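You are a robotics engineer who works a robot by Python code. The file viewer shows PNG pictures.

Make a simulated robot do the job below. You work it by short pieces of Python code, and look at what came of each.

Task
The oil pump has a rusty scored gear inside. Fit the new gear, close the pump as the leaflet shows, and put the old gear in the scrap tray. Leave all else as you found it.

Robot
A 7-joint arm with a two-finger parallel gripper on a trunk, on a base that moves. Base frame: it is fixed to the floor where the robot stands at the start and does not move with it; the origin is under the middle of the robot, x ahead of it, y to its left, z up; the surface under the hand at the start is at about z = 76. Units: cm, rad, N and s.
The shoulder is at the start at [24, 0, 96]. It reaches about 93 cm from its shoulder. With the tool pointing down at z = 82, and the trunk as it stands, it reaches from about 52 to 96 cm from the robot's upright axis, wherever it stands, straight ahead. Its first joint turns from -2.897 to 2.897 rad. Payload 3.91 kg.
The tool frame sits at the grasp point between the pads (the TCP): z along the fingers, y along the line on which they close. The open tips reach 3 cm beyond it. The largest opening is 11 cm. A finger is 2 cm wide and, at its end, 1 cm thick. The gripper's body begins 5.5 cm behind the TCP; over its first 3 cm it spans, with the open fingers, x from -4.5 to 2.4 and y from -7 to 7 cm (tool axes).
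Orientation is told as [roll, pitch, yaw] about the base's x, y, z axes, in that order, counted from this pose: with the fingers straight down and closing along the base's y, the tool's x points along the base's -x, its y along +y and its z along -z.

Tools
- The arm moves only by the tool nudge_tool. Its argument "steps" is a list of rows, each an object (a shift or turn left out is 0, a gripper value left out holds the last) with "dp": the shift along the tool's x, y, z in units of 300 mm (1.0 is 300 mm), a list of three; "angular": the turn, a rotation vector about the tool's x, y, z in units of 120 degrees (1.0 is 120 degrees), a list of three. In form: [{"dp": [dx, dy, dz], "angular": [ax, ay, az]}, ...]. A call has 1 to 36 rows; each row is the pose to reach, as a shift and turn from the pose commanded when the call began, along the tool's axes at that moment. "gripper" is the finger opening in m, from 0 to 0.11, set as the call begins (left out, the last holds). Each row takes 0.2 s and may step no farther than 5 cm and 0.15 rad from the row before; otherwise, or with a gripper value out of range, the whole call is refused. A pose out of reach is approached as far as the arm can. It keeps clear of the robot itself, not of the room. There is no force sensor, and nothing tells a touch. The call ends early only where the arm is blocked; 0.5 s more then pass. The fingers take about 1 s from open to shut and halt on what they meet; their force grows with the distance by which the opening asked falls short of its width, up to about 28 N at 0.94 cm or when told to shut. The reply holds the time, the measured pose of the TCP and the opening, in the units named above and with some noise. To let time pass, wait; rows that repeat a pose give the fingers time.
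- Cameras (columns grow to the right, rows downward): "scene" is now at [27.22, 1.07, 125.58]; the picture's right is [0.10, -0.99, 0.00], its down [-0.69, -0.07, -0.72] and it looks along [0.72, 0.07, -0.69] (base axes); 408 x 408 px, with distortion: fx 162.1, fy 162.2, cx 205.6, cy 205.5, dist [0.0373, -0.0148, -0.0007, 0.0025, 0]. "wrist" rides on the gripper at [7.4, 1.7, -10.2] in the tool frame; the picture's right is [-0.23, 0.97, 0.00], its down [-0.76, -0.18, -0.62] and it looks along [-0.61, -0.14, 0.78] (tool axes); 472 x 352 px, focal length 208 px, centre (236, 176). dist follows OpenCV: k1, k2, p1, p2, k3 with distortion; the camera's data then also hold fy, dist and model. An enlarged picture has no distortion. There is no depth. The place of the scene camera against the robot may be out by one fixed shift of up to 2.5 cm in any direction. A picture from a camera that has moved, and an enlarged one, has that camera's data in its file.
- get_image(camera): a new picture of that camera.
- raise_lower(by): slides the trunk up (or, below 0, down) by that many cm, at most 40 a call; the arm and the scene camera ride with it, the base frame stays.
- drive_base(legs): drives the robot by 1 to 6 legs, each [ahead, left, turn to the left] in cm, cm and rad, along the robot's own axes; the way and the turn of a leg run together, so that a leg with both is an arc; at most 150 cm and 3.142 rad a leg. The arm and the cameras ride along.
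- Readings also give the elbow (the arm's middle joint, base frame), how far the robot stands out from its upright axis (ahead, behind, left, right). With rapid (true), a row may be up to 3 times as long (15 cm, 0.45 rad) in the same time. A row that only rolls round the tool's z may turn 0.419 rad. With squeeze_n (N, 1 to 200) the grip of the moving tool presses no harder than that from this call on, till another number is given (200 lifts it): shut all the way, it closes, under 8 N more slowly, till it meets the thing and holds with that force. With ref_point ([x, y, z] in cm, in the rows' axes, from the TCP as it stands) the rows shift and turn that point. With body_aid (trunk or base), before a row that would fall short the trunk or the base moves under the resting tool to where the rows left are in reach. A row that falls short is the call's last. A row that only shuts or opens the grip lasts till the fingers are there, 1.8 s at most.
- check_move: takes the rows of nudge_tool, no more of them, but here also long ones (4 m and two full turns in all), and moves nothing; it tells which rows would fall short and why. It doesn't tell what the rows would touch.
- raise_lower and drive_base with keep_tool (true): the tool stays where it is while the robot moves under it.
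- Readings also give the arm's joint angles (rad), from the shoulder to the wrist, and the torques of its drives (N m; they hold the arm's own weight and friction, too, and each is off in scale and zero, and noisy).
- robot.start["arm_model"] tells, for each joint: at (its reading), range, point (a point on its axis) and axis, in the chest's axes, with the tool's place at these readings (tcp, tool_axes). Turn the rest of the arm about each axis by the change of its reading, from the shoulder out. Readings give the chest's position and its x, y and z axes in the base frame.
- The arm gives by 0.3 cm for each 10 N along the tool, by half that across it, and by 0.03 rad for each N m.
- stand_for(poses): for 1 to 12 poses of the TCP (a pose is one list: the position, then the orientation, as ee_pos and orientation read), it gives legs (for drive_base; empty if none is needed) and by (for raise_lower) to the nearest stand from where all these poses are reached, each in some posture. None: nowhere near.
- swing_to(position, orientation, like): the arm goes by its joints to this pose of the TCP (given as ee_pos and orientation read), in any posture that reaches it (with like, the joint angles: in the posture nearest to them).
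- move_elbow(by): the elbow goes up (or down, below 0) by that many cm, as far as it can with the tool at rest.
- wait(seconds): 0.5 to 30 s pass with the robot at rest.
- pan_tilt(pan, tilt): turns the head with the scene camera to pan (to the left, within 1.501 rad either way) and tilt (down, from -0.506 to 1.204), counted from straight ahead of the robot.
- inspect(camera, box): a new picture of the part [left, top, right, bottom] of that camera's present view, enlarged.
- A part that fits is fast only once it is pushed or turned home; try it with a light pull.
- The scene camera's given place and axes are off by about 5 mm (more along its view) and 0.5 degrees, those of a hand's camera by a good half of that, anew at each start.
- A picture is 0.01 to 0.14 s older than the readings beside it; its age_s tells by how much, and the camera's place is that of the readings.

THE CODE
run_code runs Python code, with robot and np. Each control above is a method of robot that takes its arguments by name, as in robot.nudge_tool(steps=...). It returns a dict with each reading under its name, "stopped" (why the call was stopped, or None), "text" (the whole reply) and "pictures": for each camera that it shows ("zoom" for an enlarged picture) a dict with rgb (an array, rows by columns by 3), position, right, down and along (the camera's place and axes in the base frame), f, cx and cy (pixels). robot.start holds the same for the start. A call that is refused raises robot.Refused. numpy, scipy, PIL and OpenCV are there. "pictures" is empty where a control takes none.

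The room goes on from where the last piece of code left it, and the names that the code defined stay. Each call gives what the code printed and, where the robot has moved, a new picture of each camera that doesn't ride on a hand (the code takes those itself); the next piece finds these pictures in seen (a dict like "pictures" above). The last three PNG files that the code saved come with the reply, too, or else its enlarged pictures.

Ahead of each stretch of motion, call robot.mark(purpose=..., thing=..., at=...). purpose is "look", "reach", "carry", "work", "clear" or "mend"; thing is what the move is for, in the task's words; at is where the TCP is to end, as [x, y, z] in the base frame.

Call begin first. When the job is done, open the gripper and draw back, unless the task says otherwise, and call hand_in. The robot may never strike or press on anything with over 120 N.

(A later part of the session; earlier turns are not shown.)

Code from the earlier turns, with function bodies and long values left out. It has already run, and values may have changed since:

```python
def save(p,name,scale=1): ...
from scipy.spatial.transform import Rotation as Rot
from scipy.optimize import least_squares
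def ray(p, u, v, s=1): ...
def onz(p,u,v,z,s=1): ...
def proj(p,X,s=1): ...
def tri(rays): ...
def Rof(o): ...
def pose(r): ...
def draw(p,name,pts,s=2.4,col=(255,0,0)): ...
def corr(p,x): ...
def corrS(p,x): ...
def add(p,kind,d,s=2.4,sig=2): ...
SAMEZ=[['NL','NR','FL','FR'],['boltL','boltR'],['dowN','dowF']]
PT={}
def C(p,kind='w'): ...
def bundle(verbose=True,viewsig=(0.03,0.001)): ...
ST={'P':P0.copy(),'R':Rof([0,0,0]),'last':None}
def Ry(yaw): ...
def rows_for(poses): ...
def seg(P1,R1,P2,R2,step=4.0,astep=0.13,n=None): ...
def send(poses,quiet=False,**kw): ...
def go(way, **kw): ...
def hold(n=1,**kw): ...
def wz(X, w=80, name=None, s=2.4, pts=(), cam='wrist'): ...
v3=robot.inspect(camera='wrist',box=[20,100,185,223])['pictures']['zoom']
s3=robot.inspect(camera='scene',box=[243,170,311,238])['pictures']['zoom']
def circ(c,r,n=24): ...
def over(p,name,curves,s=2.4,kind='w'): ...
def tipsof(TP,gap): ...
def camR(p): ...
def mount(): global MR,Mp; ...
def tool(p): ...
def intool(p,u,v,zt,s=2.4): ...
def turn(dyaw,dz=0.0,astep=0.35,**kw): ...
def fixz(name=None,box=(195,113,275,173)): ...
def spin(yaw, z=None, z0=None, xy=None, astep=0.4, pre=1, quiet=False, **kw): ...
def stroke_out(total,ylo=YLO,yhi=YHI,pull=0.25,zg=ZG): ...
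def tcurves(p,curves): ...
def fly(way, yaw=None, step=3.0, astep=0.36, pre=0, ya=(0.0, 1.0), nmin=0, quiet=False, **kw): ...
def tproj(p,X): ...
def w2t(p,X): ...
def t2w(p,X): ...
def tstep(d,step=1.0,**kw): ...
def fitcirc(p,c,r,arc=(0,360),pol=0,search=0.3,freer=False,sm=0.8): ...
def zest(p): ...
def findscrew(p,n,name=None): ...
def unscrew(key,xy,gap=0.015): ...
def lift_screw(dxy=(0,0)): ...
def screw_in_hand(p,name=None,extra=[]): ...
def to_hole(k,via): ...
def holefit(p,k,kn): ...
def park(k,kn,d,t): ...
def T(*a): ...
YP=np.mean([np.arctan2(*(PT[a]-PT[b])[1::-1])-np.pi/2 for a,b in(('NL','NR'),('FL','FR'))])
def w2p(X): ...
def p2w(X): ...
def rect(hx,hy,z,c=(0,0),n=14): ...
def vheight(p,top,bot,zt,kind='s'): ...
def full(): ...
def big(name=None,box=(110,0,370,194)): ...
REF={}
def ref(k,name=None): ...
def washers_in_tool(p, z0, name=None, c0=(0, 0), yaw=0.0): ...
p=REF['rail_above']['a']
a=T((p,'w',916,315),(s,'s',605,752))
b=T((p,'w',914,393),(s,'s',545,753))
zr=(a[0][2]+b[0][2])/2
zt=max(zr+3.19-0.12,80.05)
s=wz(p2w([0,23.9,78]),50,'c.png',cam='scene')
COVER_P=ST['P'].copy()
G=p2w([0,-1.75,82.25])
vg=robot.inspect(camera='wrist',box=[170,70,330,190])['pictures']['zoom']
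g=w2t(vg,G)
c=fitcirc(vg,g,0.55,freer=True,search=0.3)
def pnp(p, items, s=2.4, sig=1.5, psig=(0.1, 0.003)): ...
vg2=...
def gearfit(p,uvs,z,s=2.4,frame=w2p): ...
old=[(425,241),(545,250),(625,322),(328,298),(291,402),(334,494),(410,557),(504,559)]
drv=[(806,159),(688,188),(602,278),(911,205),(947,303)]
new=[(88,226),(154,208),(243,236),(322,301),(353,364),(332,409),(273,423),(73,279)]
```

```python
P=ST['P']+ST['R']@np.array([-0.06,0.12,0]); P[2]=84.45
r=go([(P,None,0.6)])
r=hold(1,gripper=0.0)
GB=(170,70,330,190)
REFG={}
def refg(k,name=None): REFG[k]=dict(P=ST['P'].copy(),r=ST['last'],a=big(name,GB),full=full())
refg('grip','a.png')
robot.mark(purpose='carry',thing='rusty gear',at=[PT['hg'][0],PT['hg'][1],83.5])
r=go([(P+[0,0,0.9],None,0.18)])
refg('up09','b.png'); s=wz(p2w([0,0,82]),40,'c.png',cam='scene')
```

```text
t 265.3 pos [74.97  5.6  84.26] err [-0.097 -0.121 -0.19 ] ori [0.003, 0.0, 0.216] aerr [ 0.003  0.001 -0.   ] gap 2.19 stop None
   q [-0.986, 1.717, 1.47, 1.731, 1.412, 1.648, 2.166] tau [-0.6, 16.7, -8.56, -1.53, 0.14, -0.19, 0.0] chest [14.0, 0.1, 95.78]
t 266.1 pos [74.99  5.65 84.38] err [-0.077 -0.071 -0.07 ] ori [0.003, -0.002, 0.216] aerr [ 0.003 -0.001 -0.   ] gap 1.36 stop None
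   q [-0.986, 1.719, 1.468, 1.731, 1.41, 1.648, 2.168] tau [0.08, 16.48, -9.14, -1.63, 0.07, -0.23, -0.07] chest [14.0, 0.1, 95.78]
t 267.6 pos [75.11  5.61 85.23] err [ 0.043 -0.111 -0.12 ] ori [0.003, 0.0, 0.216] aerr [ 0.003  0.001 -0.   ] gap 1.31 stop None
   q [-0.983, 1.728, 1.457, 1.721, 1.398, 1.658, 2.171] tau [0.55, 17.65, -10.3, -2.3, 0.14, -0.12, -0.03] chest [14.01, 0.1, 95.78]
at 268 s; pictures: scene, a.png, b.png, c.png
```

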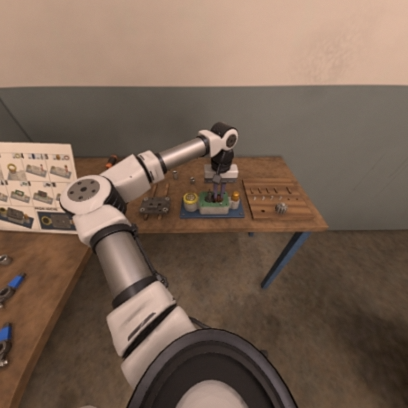

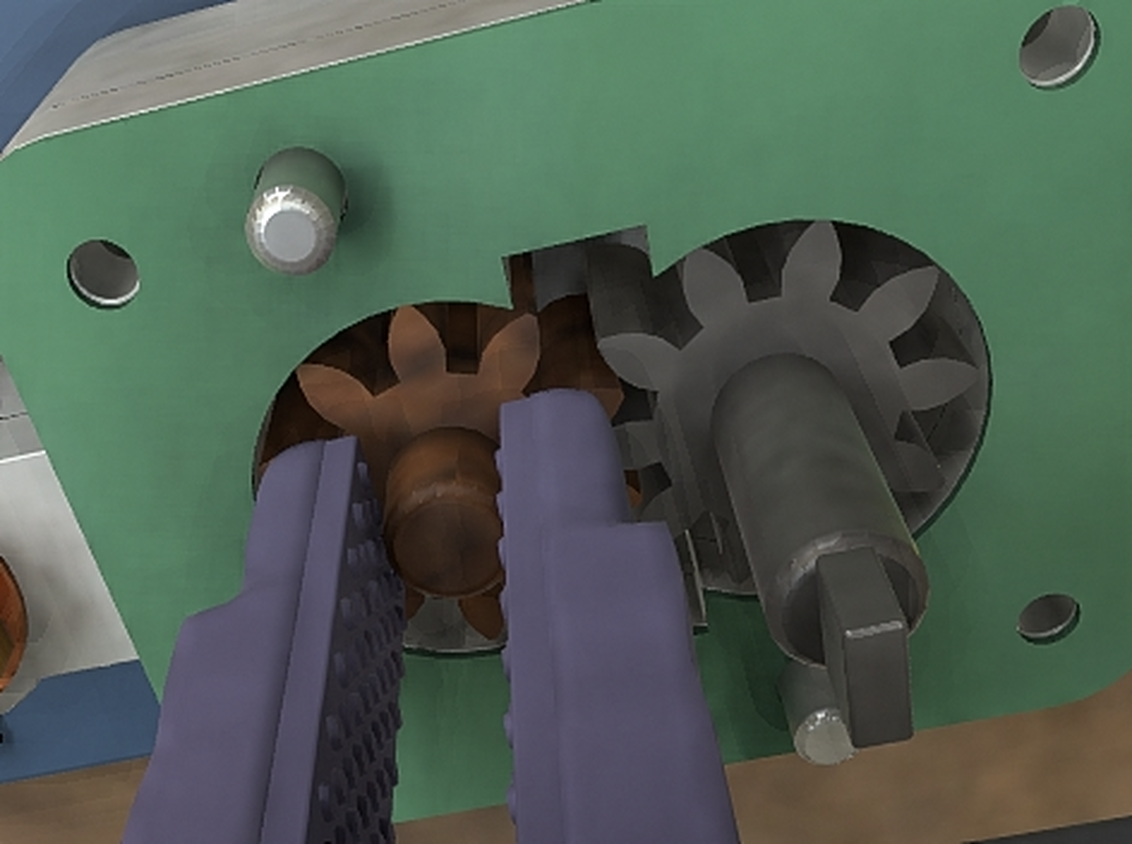

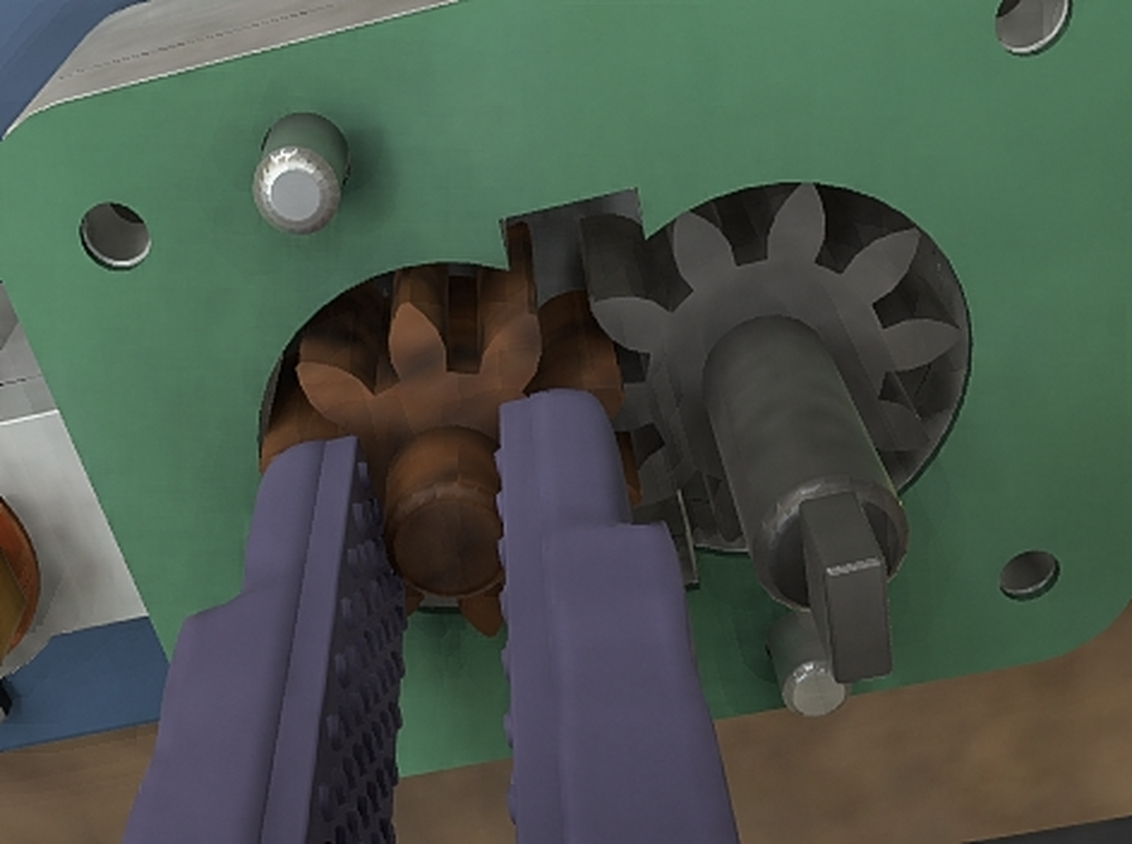

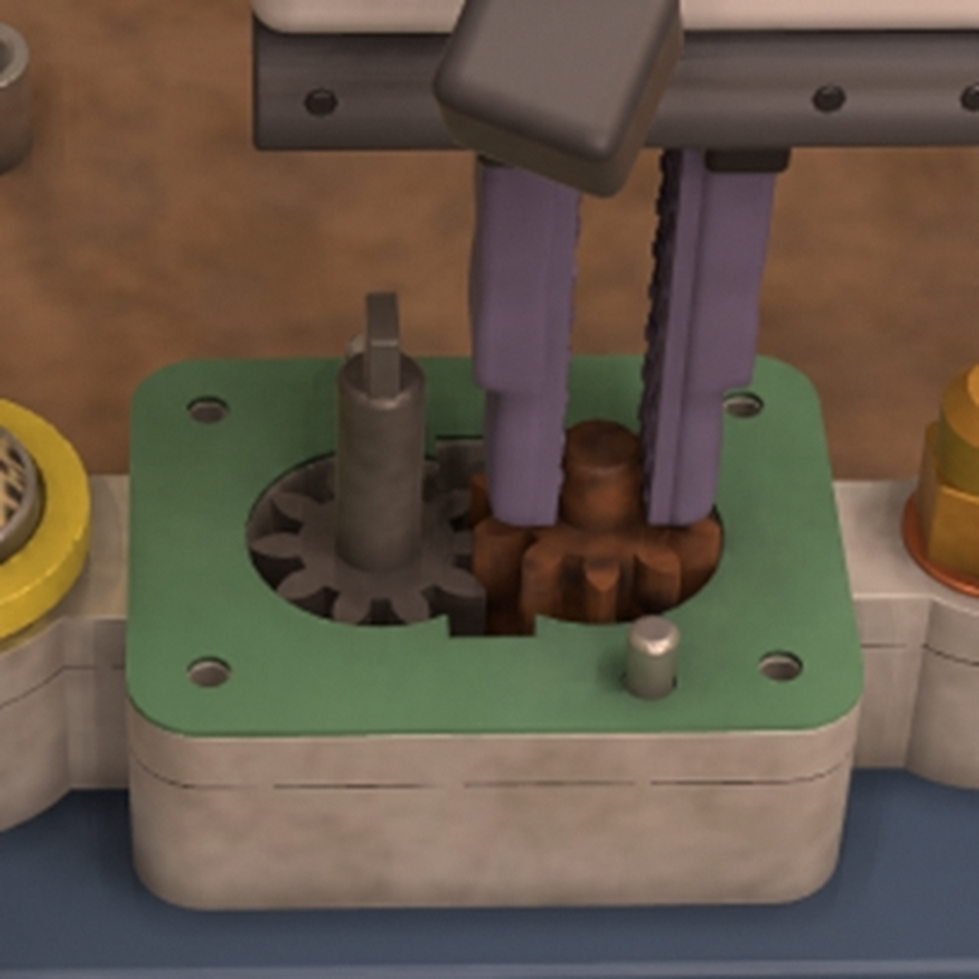

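```python
P=ST['P'].copy()
r=go([([P[0],P[1],88.0],None,0.55)])
refg('up35','a.png'); s6=wz(p2w([0,0,83]),40,'c.png',cam='scene')
r=go([([P[0],P[1],89.6],None,0.8)])
refg('up51','b.png'); s7=wz(p2w([0,0,83]),40,'c.png',cam='scene')
```

```text
t 268.9 pos [75.09  5.64 87.85] err [ 0.023 -0.081 -0.15 ] ori [0.003, -0.002, 0.216] aerr [ 0.003 -0.001 -0.   ] gap 1.31 stop None
   q [-0.979, 1.763, 1.421, 1.698, 1.363, 1.693, 2.178] tau [0.9, 17.22, -9.66, -1.94, 0.08, 0.04, -0.05] chest [14.01, 0.1, 95.78]
t 269.7 pos [74.99  5.72 89.46] err [-0.077 -0.001 -0.14 ] ori [0.003, -0.002, 0.216] aerr [ 0.003 -0.001 -0.   ] gap 1.31 stop None
   q [-0.976, 1.784, 1.398, 1.684, 1.34, 1.716, 2.182] tau [0.52, 17.15, -9.67, -2.72, 0.07, 0.0, 0.05] chest [14.01, 0.1, 95.78]
at 270 s; pictures: scene, a.png, b.png, c.png
```

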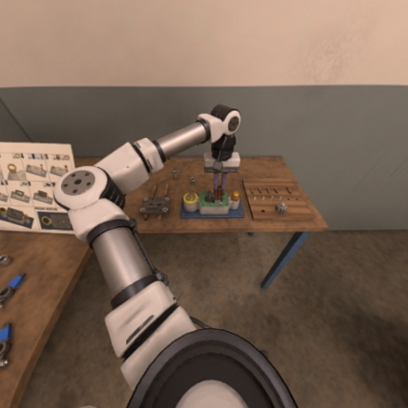

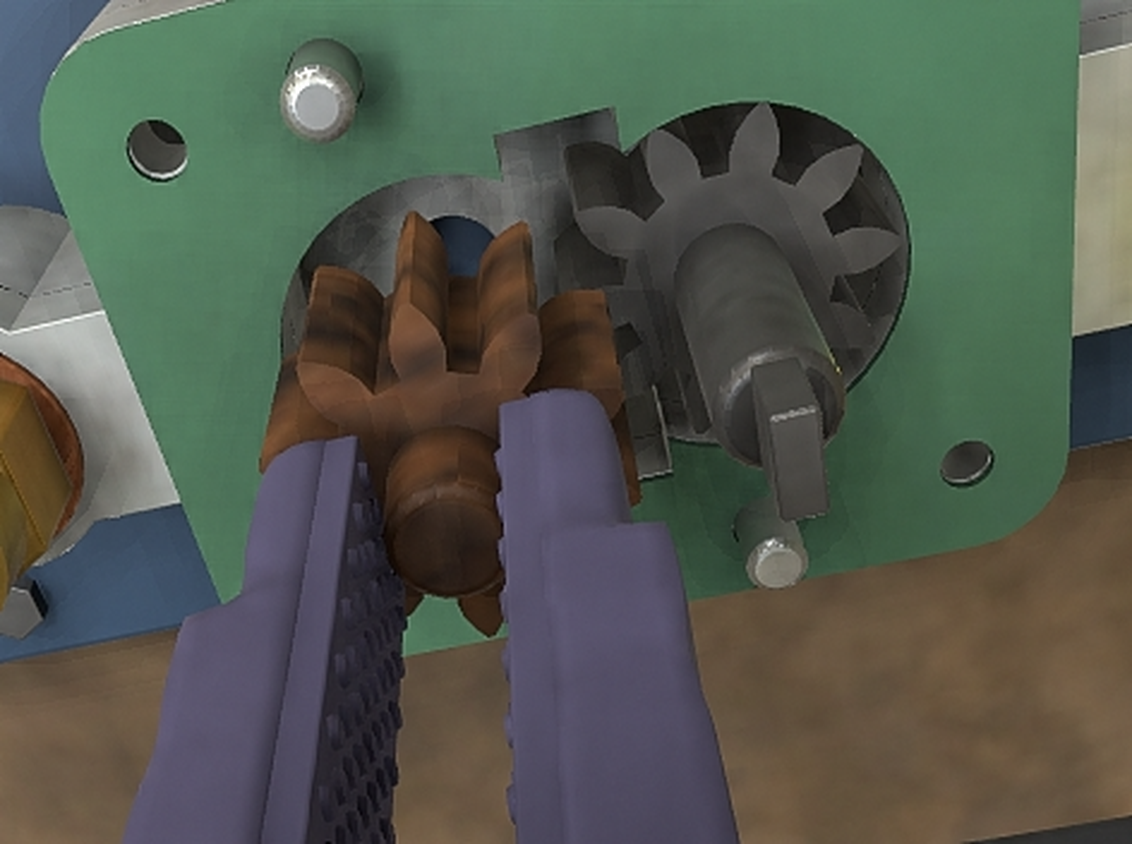

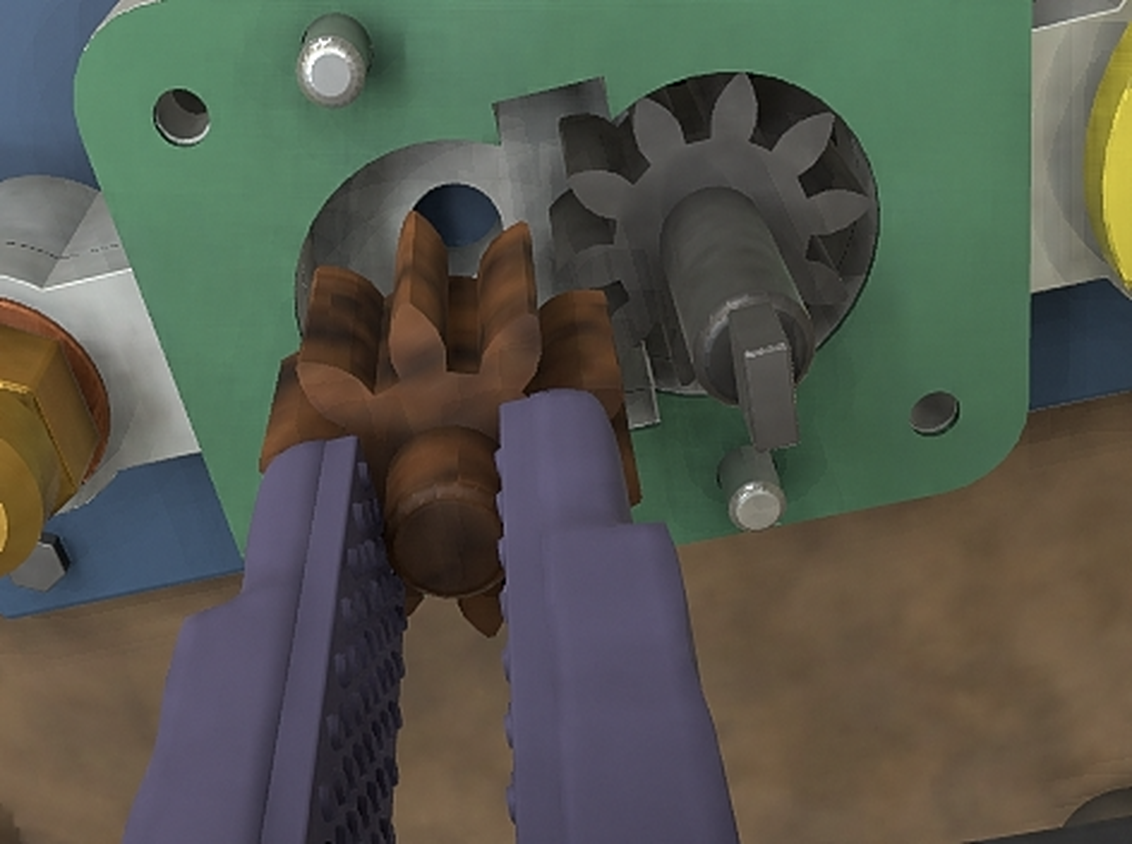

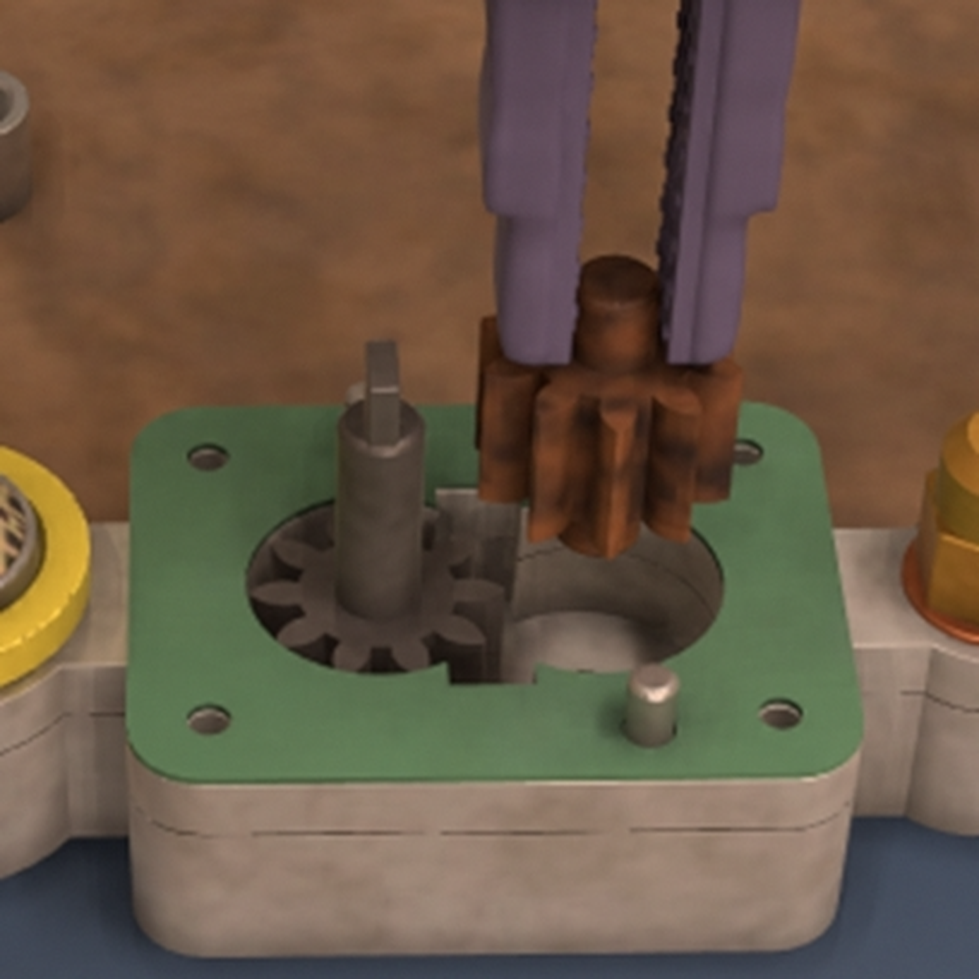

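```python
p=REFG['up51']['a']
top=[(405,304),(534,315),(298,368),(492,635)]; bot=[(414,211),(527,222),(316,266),(606,291)]
def gft(p,uvs,z,s=2.4):
    X=np.array([intool(p,u,v,z,s) for u,v in uvs])[:,:2]
    def res(x):
        d=X-x[:2]; a=np.arctan2(d[:,1],d[:,0]); e=(a-x[2]+np.pi/10)%(np.pi/5)-np.pi/10
        return np.r_[np.linalg.norm(d,axis=1)-2.07,e*2.07]
    a0=np.angle(np.exp(10j*np.arctan2(*X.T[::-1])).sum())/10
    sol=least_squares(res,np.r_[0,0,a0]); return sol.x[:2],round(np.degrees(sol.x[2]),1),round(np.abs(sol.fun).max(),3)
for z in (3.2,3.3,3.4): print('top',z,gft(p,top,z))
for z in (5.9,6.0,6.1,6.2): print('bot',z,gft(p,bot,z))
def gearmodel(c,zt=3.3,h=2.8,ph=0):
    tp=[np.array([c[0]+2.07*np.cos(a),c[1]+2.07*np.sin(a),z]) for a in np.radians(ph+36*np.arange(10)) for z in (zt,zt+h)]
    return [tp,circ([c[0],c[1],zt-1.1],0.6),circ([c[0],c[1],zt+h+1.1],0.65)]
over(s7,'a.png',tcurves(p,gearmodel([0,0])),kind='s')
c=fitcirc(v3,w2t(v3,PT['hg']),0.76,pol=1,freer=True); print(c)
```

```text
top 3.2 (array([0.111, 0.027]), np.float64(0.2), np.float64(0.116))
top 3.3 (array([0.065, 0.014]), np.float64(0.2), np.float64(0.096))
top 3.4 (array([0.018, 0.   ]), np.float64(0.2), np.float64(0.076))
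bot 5.9 (array([0.083, 0.015]), np.float64(0.5), np.float64(0.033))
bot 6.0 (array([0.048, 0.006]), np.float64(0.5), np.float64(0.026))
bot 6.1 (array([ 0.013, -0.002]), np.float64(0.5), np.float64(0.033))
bot 6.2 (array([-0.022, -0.01 ]), np.float64(0.5), np.float64(0.04))
(array([  0.17 , -15.086,  13.07 ]), np.float64(0.74), np.float64(0.453))
at 270 s; pictures: a.png
```

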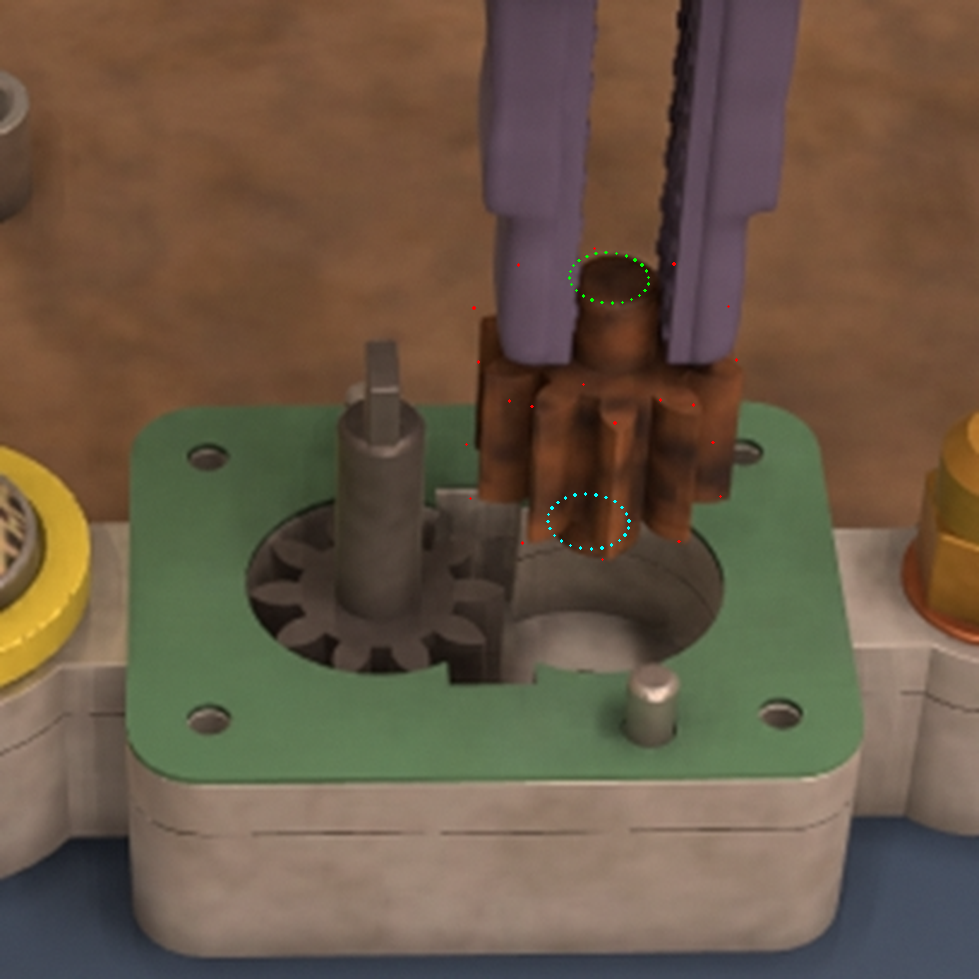

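```python
hg=PT['hg']; P=ST['P'].copy()
r=fly([P+[-0.1,-0.4,2.0],p2w([-1,-7,93.0]),p2w([-2.8,-15,92.8]),[hg[0],hg[1],91.0]],step=2.6)
vh=big(None,(130,40,370,219))
g=w2t(vh,hg); g[2]=zest(vh)-hg[2]; c=fitcirc(vh,g,0.74,arc=(-100,100),pol=1); print(g,c)
over(vh,'a.png',tcurves(vh,[circ(c[0],0.74)]))
vn=big('b.png',(20,70,180,190))
```

```text
t 272.3 pos [ 75.53 -12.69  90.89] err [ 0.115 -0.142 -0.11 ] ori [0.003, 0.0, 0.216] aerr [ 0.003  0.001 -0.   ] gap 1.31 stop None
   q [-0.593, 1.843, 1.433, 1.602, 1.295, 1.696, 1.881] tau [-0.55, 17.2, -9.51, -3.09, 0.06, -0.2, -0.1] chest [14.02, 0.1, 95.78]
[ 0.041 -0.029 13.419] (array([ 0.069,  0.071, 13.419]), np.float64(0.74), np.float64(0.371))
at 272 s; pictures: scene, a.png, b.png
```

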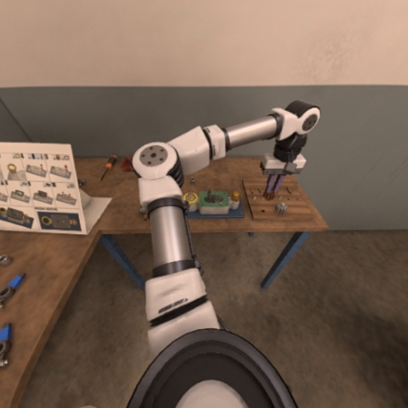

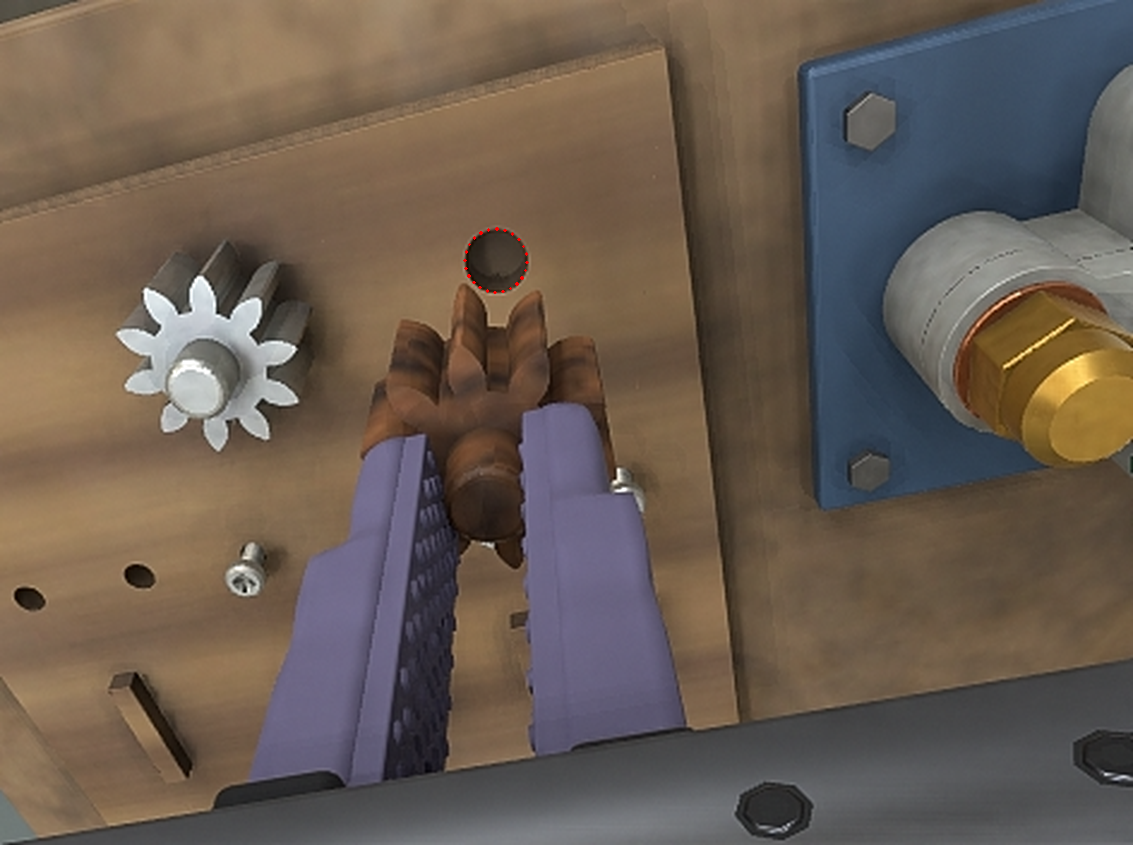

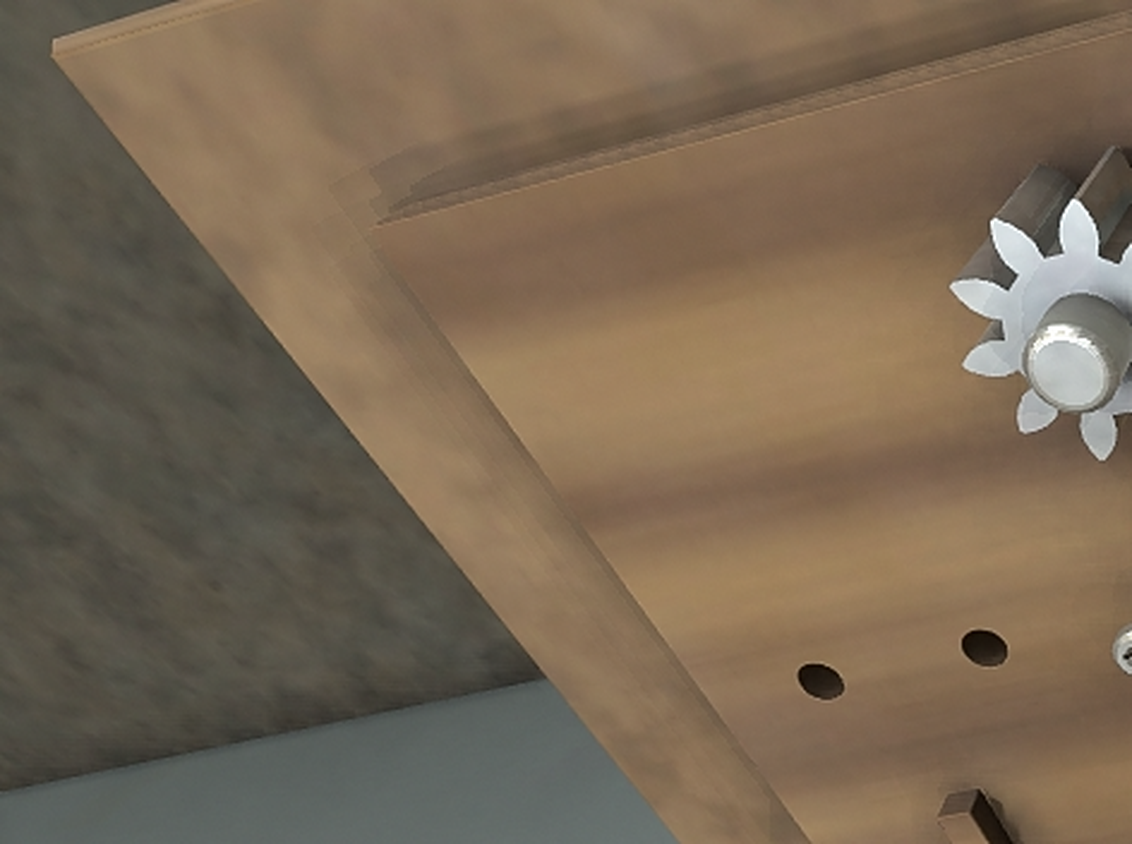

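```python
add(vh,'w',{'hg':(497,261),'bc':(665,48),'boltR':(870,121),'boltFR':(869,471),'h5':(139,576),'h6':(30,598),'gear':(193,386)})
add(vn,'w',{'h5':(984,648),'h6':(821,681),'gear':(1071,374)})
add(s3,'s',{'bc':(159,693)},sig=3)
SAMEZ[3].append('bc')
bundle(False); print({k:PT[k] for k in('hg','bc','gear','boltR','h5','h1')})
# landmarks as this one picture places them (so that they agree with the hole)
LM={k:onz(C(vh),*uv,PT[k][2],2.4) for k,uv in {'hg':(497,261),'bc':(665,48),'boltR':(870,121),'boltFR':(869,471),'h5':(139,576),'gear':(193,386)}.items()}
print({k:LM[k]-PT[k] for k in LM})
P=ST['P']+ST['R']@np.array([0.03,0.05,0])
r=go([([P[0],P[1],85.3],None,1.2)])
vh2=big(None,(100,40,400,264)); draw(C(vh2),'a.png',list(LM.values()))
s8=wz(hg+[0,0,1],35,cam='scene'); over(s8,'b.png',tcurves(vh2,gearmodel([0,0],3.35,2.75))+[circ(hg,0.74)],kind='s')
```

```text
{'hg': array([ 75.396, -12.511,  77.532]), 'bc': array([71.036, -8.873, 77.532]), 'gear': array([ 76.769, -18.988,  81.589]), 'boltR': array([72.522, -4.134, 77.299]), 'h5': array([ 84.421, -23.244,  77.53 ]), 'h1': array([81.347, -9.206, 77.53 ])}
{'hg': array([-0.04 ,  0.077,  0.   ]), 'bc': array([-0.03 ,  0.038,  0.   ]), 'boltR': array([-0.038,  0.016,  0.   ]), 'boltFR': array([-0.055,  0.027,  0.   ]), 'h5': array([-0.057,  0.079,  0.   ]), 'gear': array([-0.13 ,  0.006,  0.   ])}
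t 273.8 pos [ 75.37 -12.46  85.23] err [-0.005  0.046 -0.07 ] ori [0.003, -0.002, 0.216] aerr [ 0.003 -0.001 -0.   ] gap 1.31 stop None
   q [-0.606, 1.772, 1.504, 1.66, 1.367, 1.62, 1.861] tau [-0.18, 18.15, -10.65, -2.93, 0.06, -0.02, -0.09] chest [14.01, 0.1, 95.78]
at 274 s; pictures: scene, a.png, b.png
```

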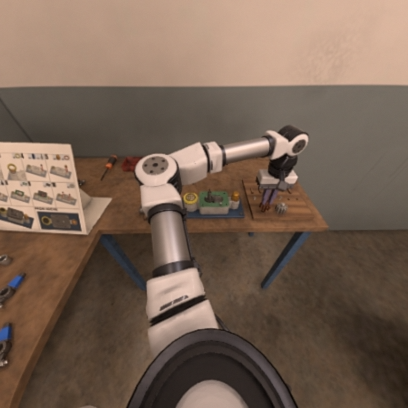

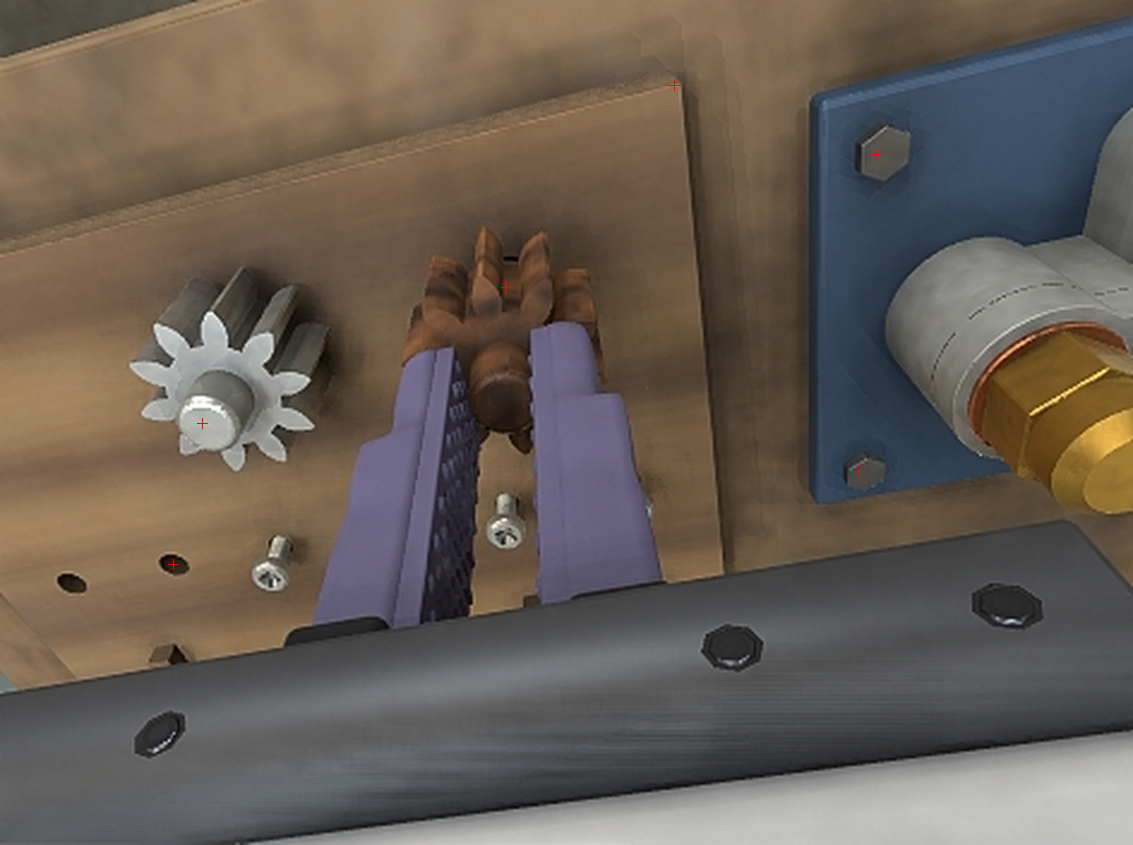

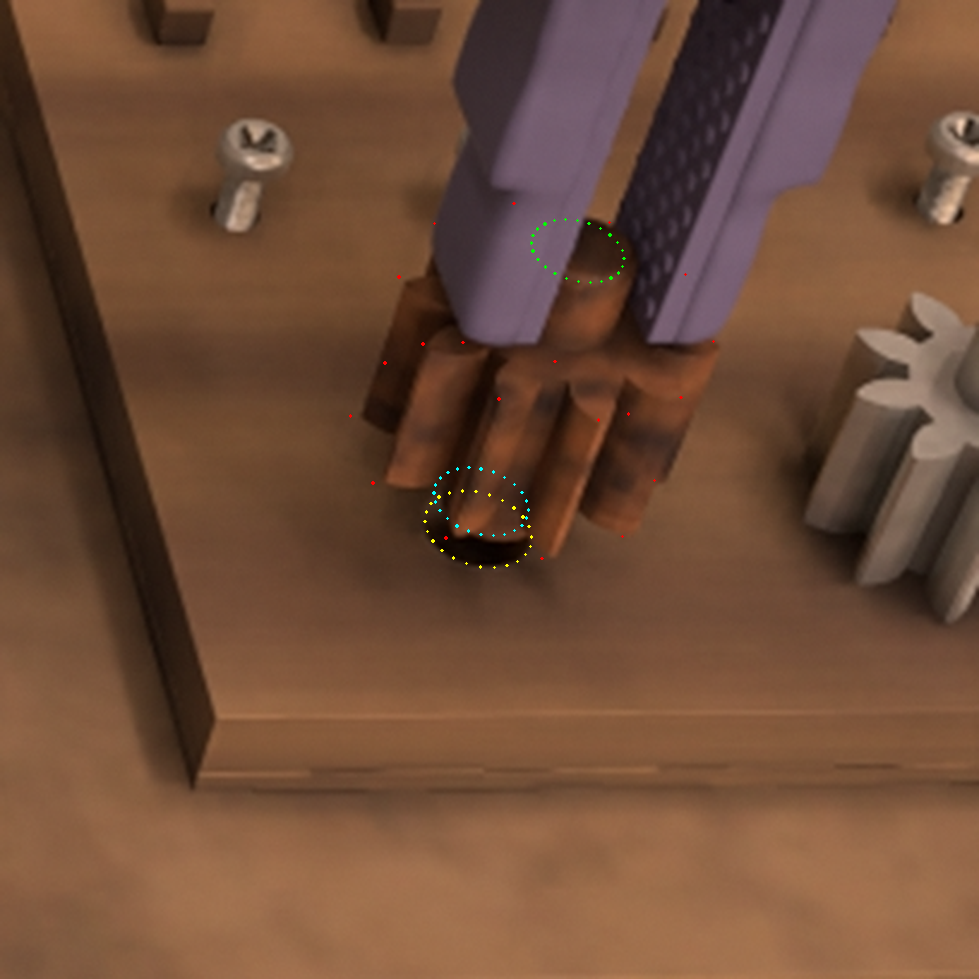

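```python
q=pnp(vh2,[(LM['bc'],(681,83)),(LM['boltR'],(884,154)),(LM['boltFR'],(865,473)),(LM['h5'],(174,565)),(LM['gear'],(206,425))])
d=w2t(q,LM['hg']); print(d,tool(q)[0])
e=d[:2]-np.array([0.01,0.0])
P=ST['P']+ST['R']@np.array([e[0],e[1],0.15])
r=go([(P,None,1),(P-[0,0,0.6],None,0.2),([P[0],P[1],83.85],None,0.3)])
vh3=big('a.png',(100,40,400,264)); s8=wz(hg+[0,0,1],35,'b.png',cam='scene')
```

```text
pnp shift [ 0.046 -0.106 -0.101 -0.    -0.     0.   ] res [-0.   1.  -0.4 -0.3 -0.  -0.3  1.   0.  -0.8 -0.7]
[-0.008  0.091  7.736] [ 75.359 -12.548  85.267]
t 275.6 pos [ 75.44 -12.45  84.07] err [ 0.068 -0.037  0.22 ] ori [0.003, 0.0, 0.216] aerr [ 0.003  0.001 -0.   ] gap 1.31 stop None
   q [-0.609, 1.756, 1.522, 1.67, 1.382, 1.602, 1.857] tau [0.05, 17.51, -10.02, -1.82, 0.11, -0.2, -0.11] chest [14.02, 0.1, 95.78]
at 276 s; pictures: scene, a.png, b.png
```

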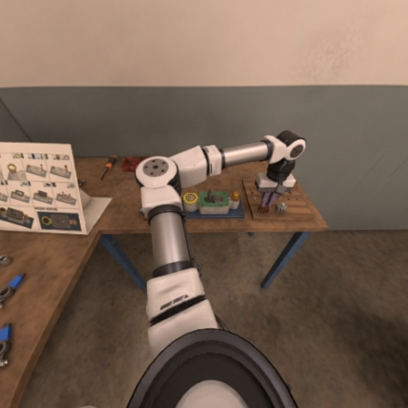

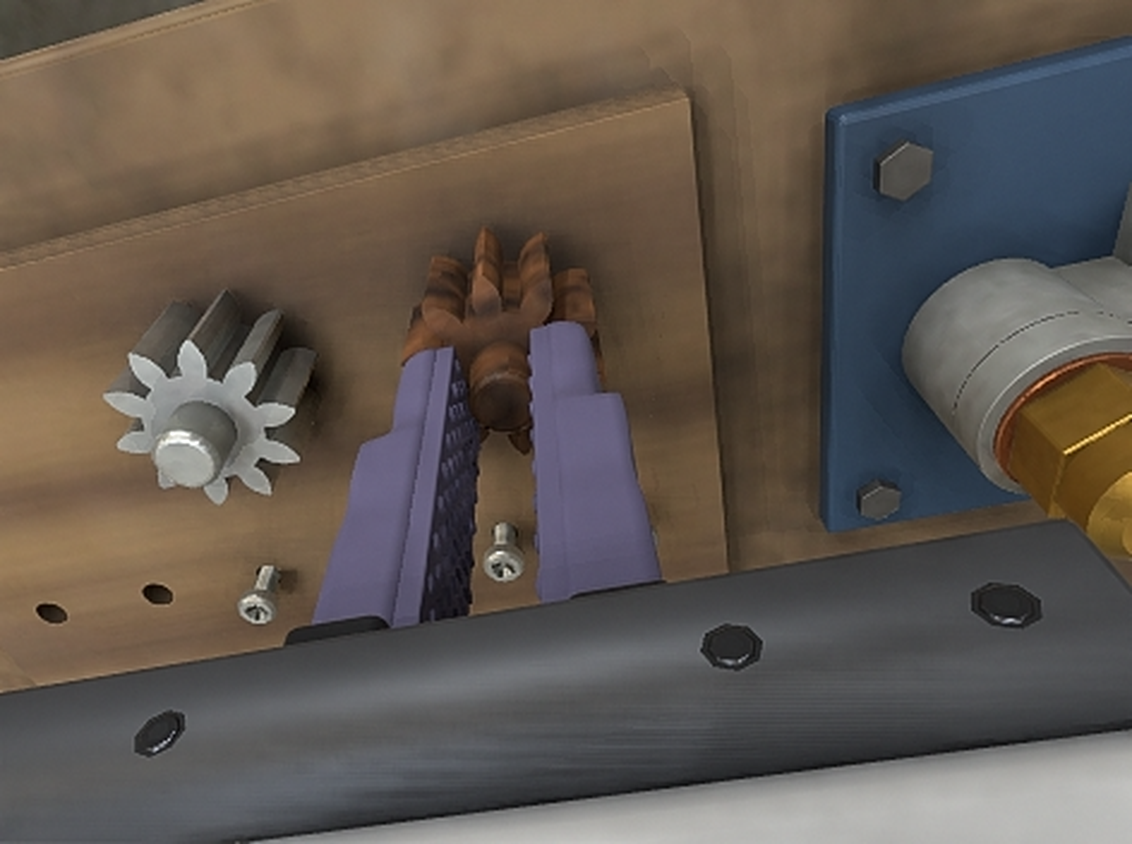

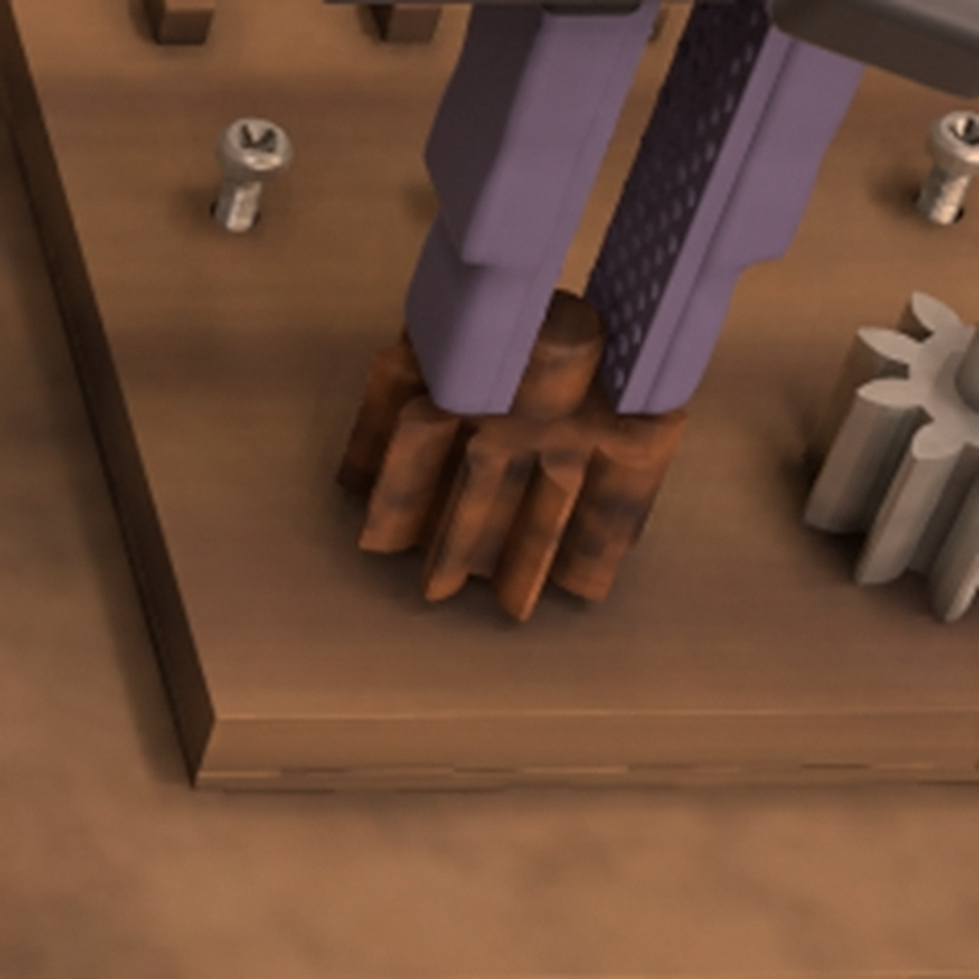

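```python
OLD_P=ST['P'].copy()
robot.mark(purpose='clear',thing='rusty gear',at=list(OLD_P+[0,0,2]))
NG=PT['gear'].copy(); YG=YP+np.radians(17.4)
r=hold(1,gripper=0.022,quiet=True)
robot.mark(purpose='reach',thing='new gear',at=[NG[0],NG[1],83.75])
r=fly([OLD_P+[0,0,1.6],(OLD_P+NG)/2*[1,1,0]+[0,0,86.6],[NG[0],NG[1]+0.3,86.2],[NG[0],NG[1],85.3]],YG,step=2.0,ya=(0.2,0.9))
vn=big(None,GB)
g=w2t(vn,NG); g[2]=zest(vn)-NG[2]; c=fitcirc(vn,g,0.52,freer=True,search=0.3); print(g,c)
over(vn,'a.png',tcurves(vn,[circ(c[0],c[1])]+gearmodel(c[0],c[0][2]+1.15,2.75)[:1]))
```

```text
t 278.3 pos [ 76.75 -19.13  85.25] err [-0.019 -0.142 -0.05 ] ori [0.003, 0.005, 0.519] aerr [ 0.     0.006 -0.001] gap 2.23 stop None
   q [-0.426, 1.791, 1.546, 1.517, 1.349, 1.609, 1.525] tau [0.31, 17.28, -8.56, -1.78, 0.2, -0.09, -0.15] chest [13.99, 0.1, 95.78]
[0.054 0.154 3.745] (array([-0.002,  0.058,  3.745]), np.float64(0.588), np.float64(0.302))
at 278 s; pictures: scene, a.png
```

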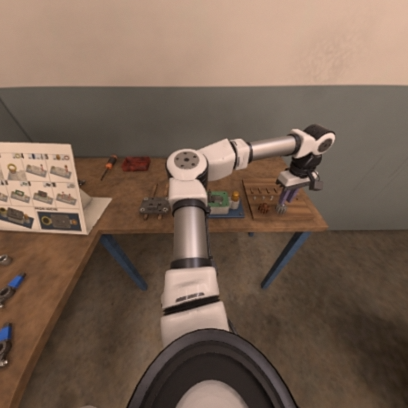

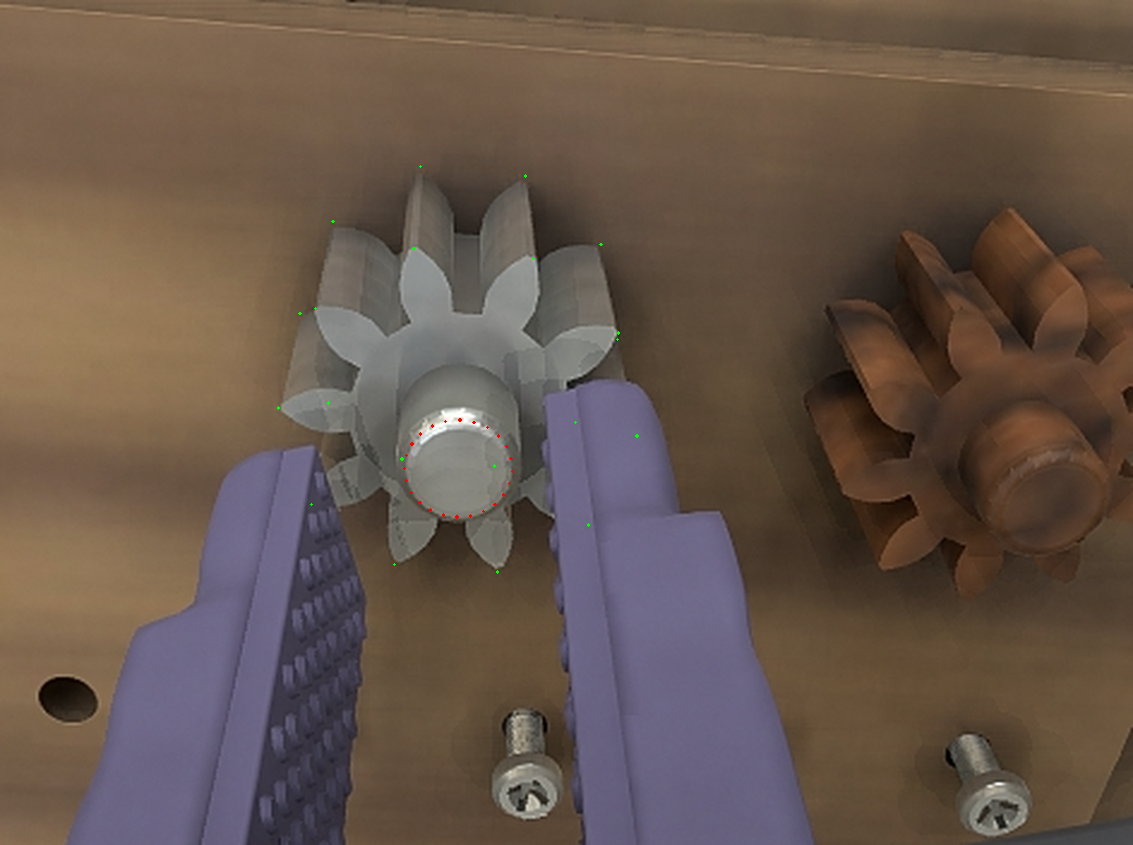

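```python
P=ST['P']+ST['R']@np.array([0.0,0.04,0]); P[2]=83.78
r=go([(P,None,0.6)],quiet=True)
r=hold(1,gripper=0.0)
big('b.png',GB)
PG=REFG['up51']['P']
robot.mark(purpose='carry',thing='new gear',at=[PG[0],PG[1],84.45])
r=go([(P+[0,0,1.6],None,0.4)],quiet=True)
r=fly([P+[0,0,5.5],p2w([-2.8,-19,92.6]),p2w([-1,-8,93.1]),[PG[0],PG[1]-0.8,92.2],[PG[0],PG[1],89.6]],YP,step=2.6,ya=(0.1,0.8))
vn1=big('a.png',GB); s9=wz(p2w([0,0,83]),40,'c.png',cam='scene')
```

```text
t 279.7 pos [ 76.7  -18.95  83.84] err [-0.049  0.003  0.06 ] ori [0.003, 0.005, 0.517] aerr [ 0.     0.006 -0.003] gap 1.34 stop None
   q [-0.431, 1.77, 1.564, 1.532, 1.368, 1.588, 1.522] tau [0.13, 18.29, -8.44, -2.2, 0.08, 0.03, -0.09] chest [14.0, 0.1, 95.78]
t 284.8 pos [74.98  5.73 89.49] err [-0.087  0.009 -0.11 ] ori [0.006, 0.0, 0.221] aerr [0.006 0.001 0.005] gap 1.33 stop None
   q [-0.974, 1.768, 1.386, 1.686, 1.354, 1.731, 2.175] tau [-0.24, 17.39, -9.84, -1.85, 0.11, -0.14, -0.12] chest [14.01, 0.1, 95.78]
at 285 s; pictures: scene, b.png, a.png, c.png
```

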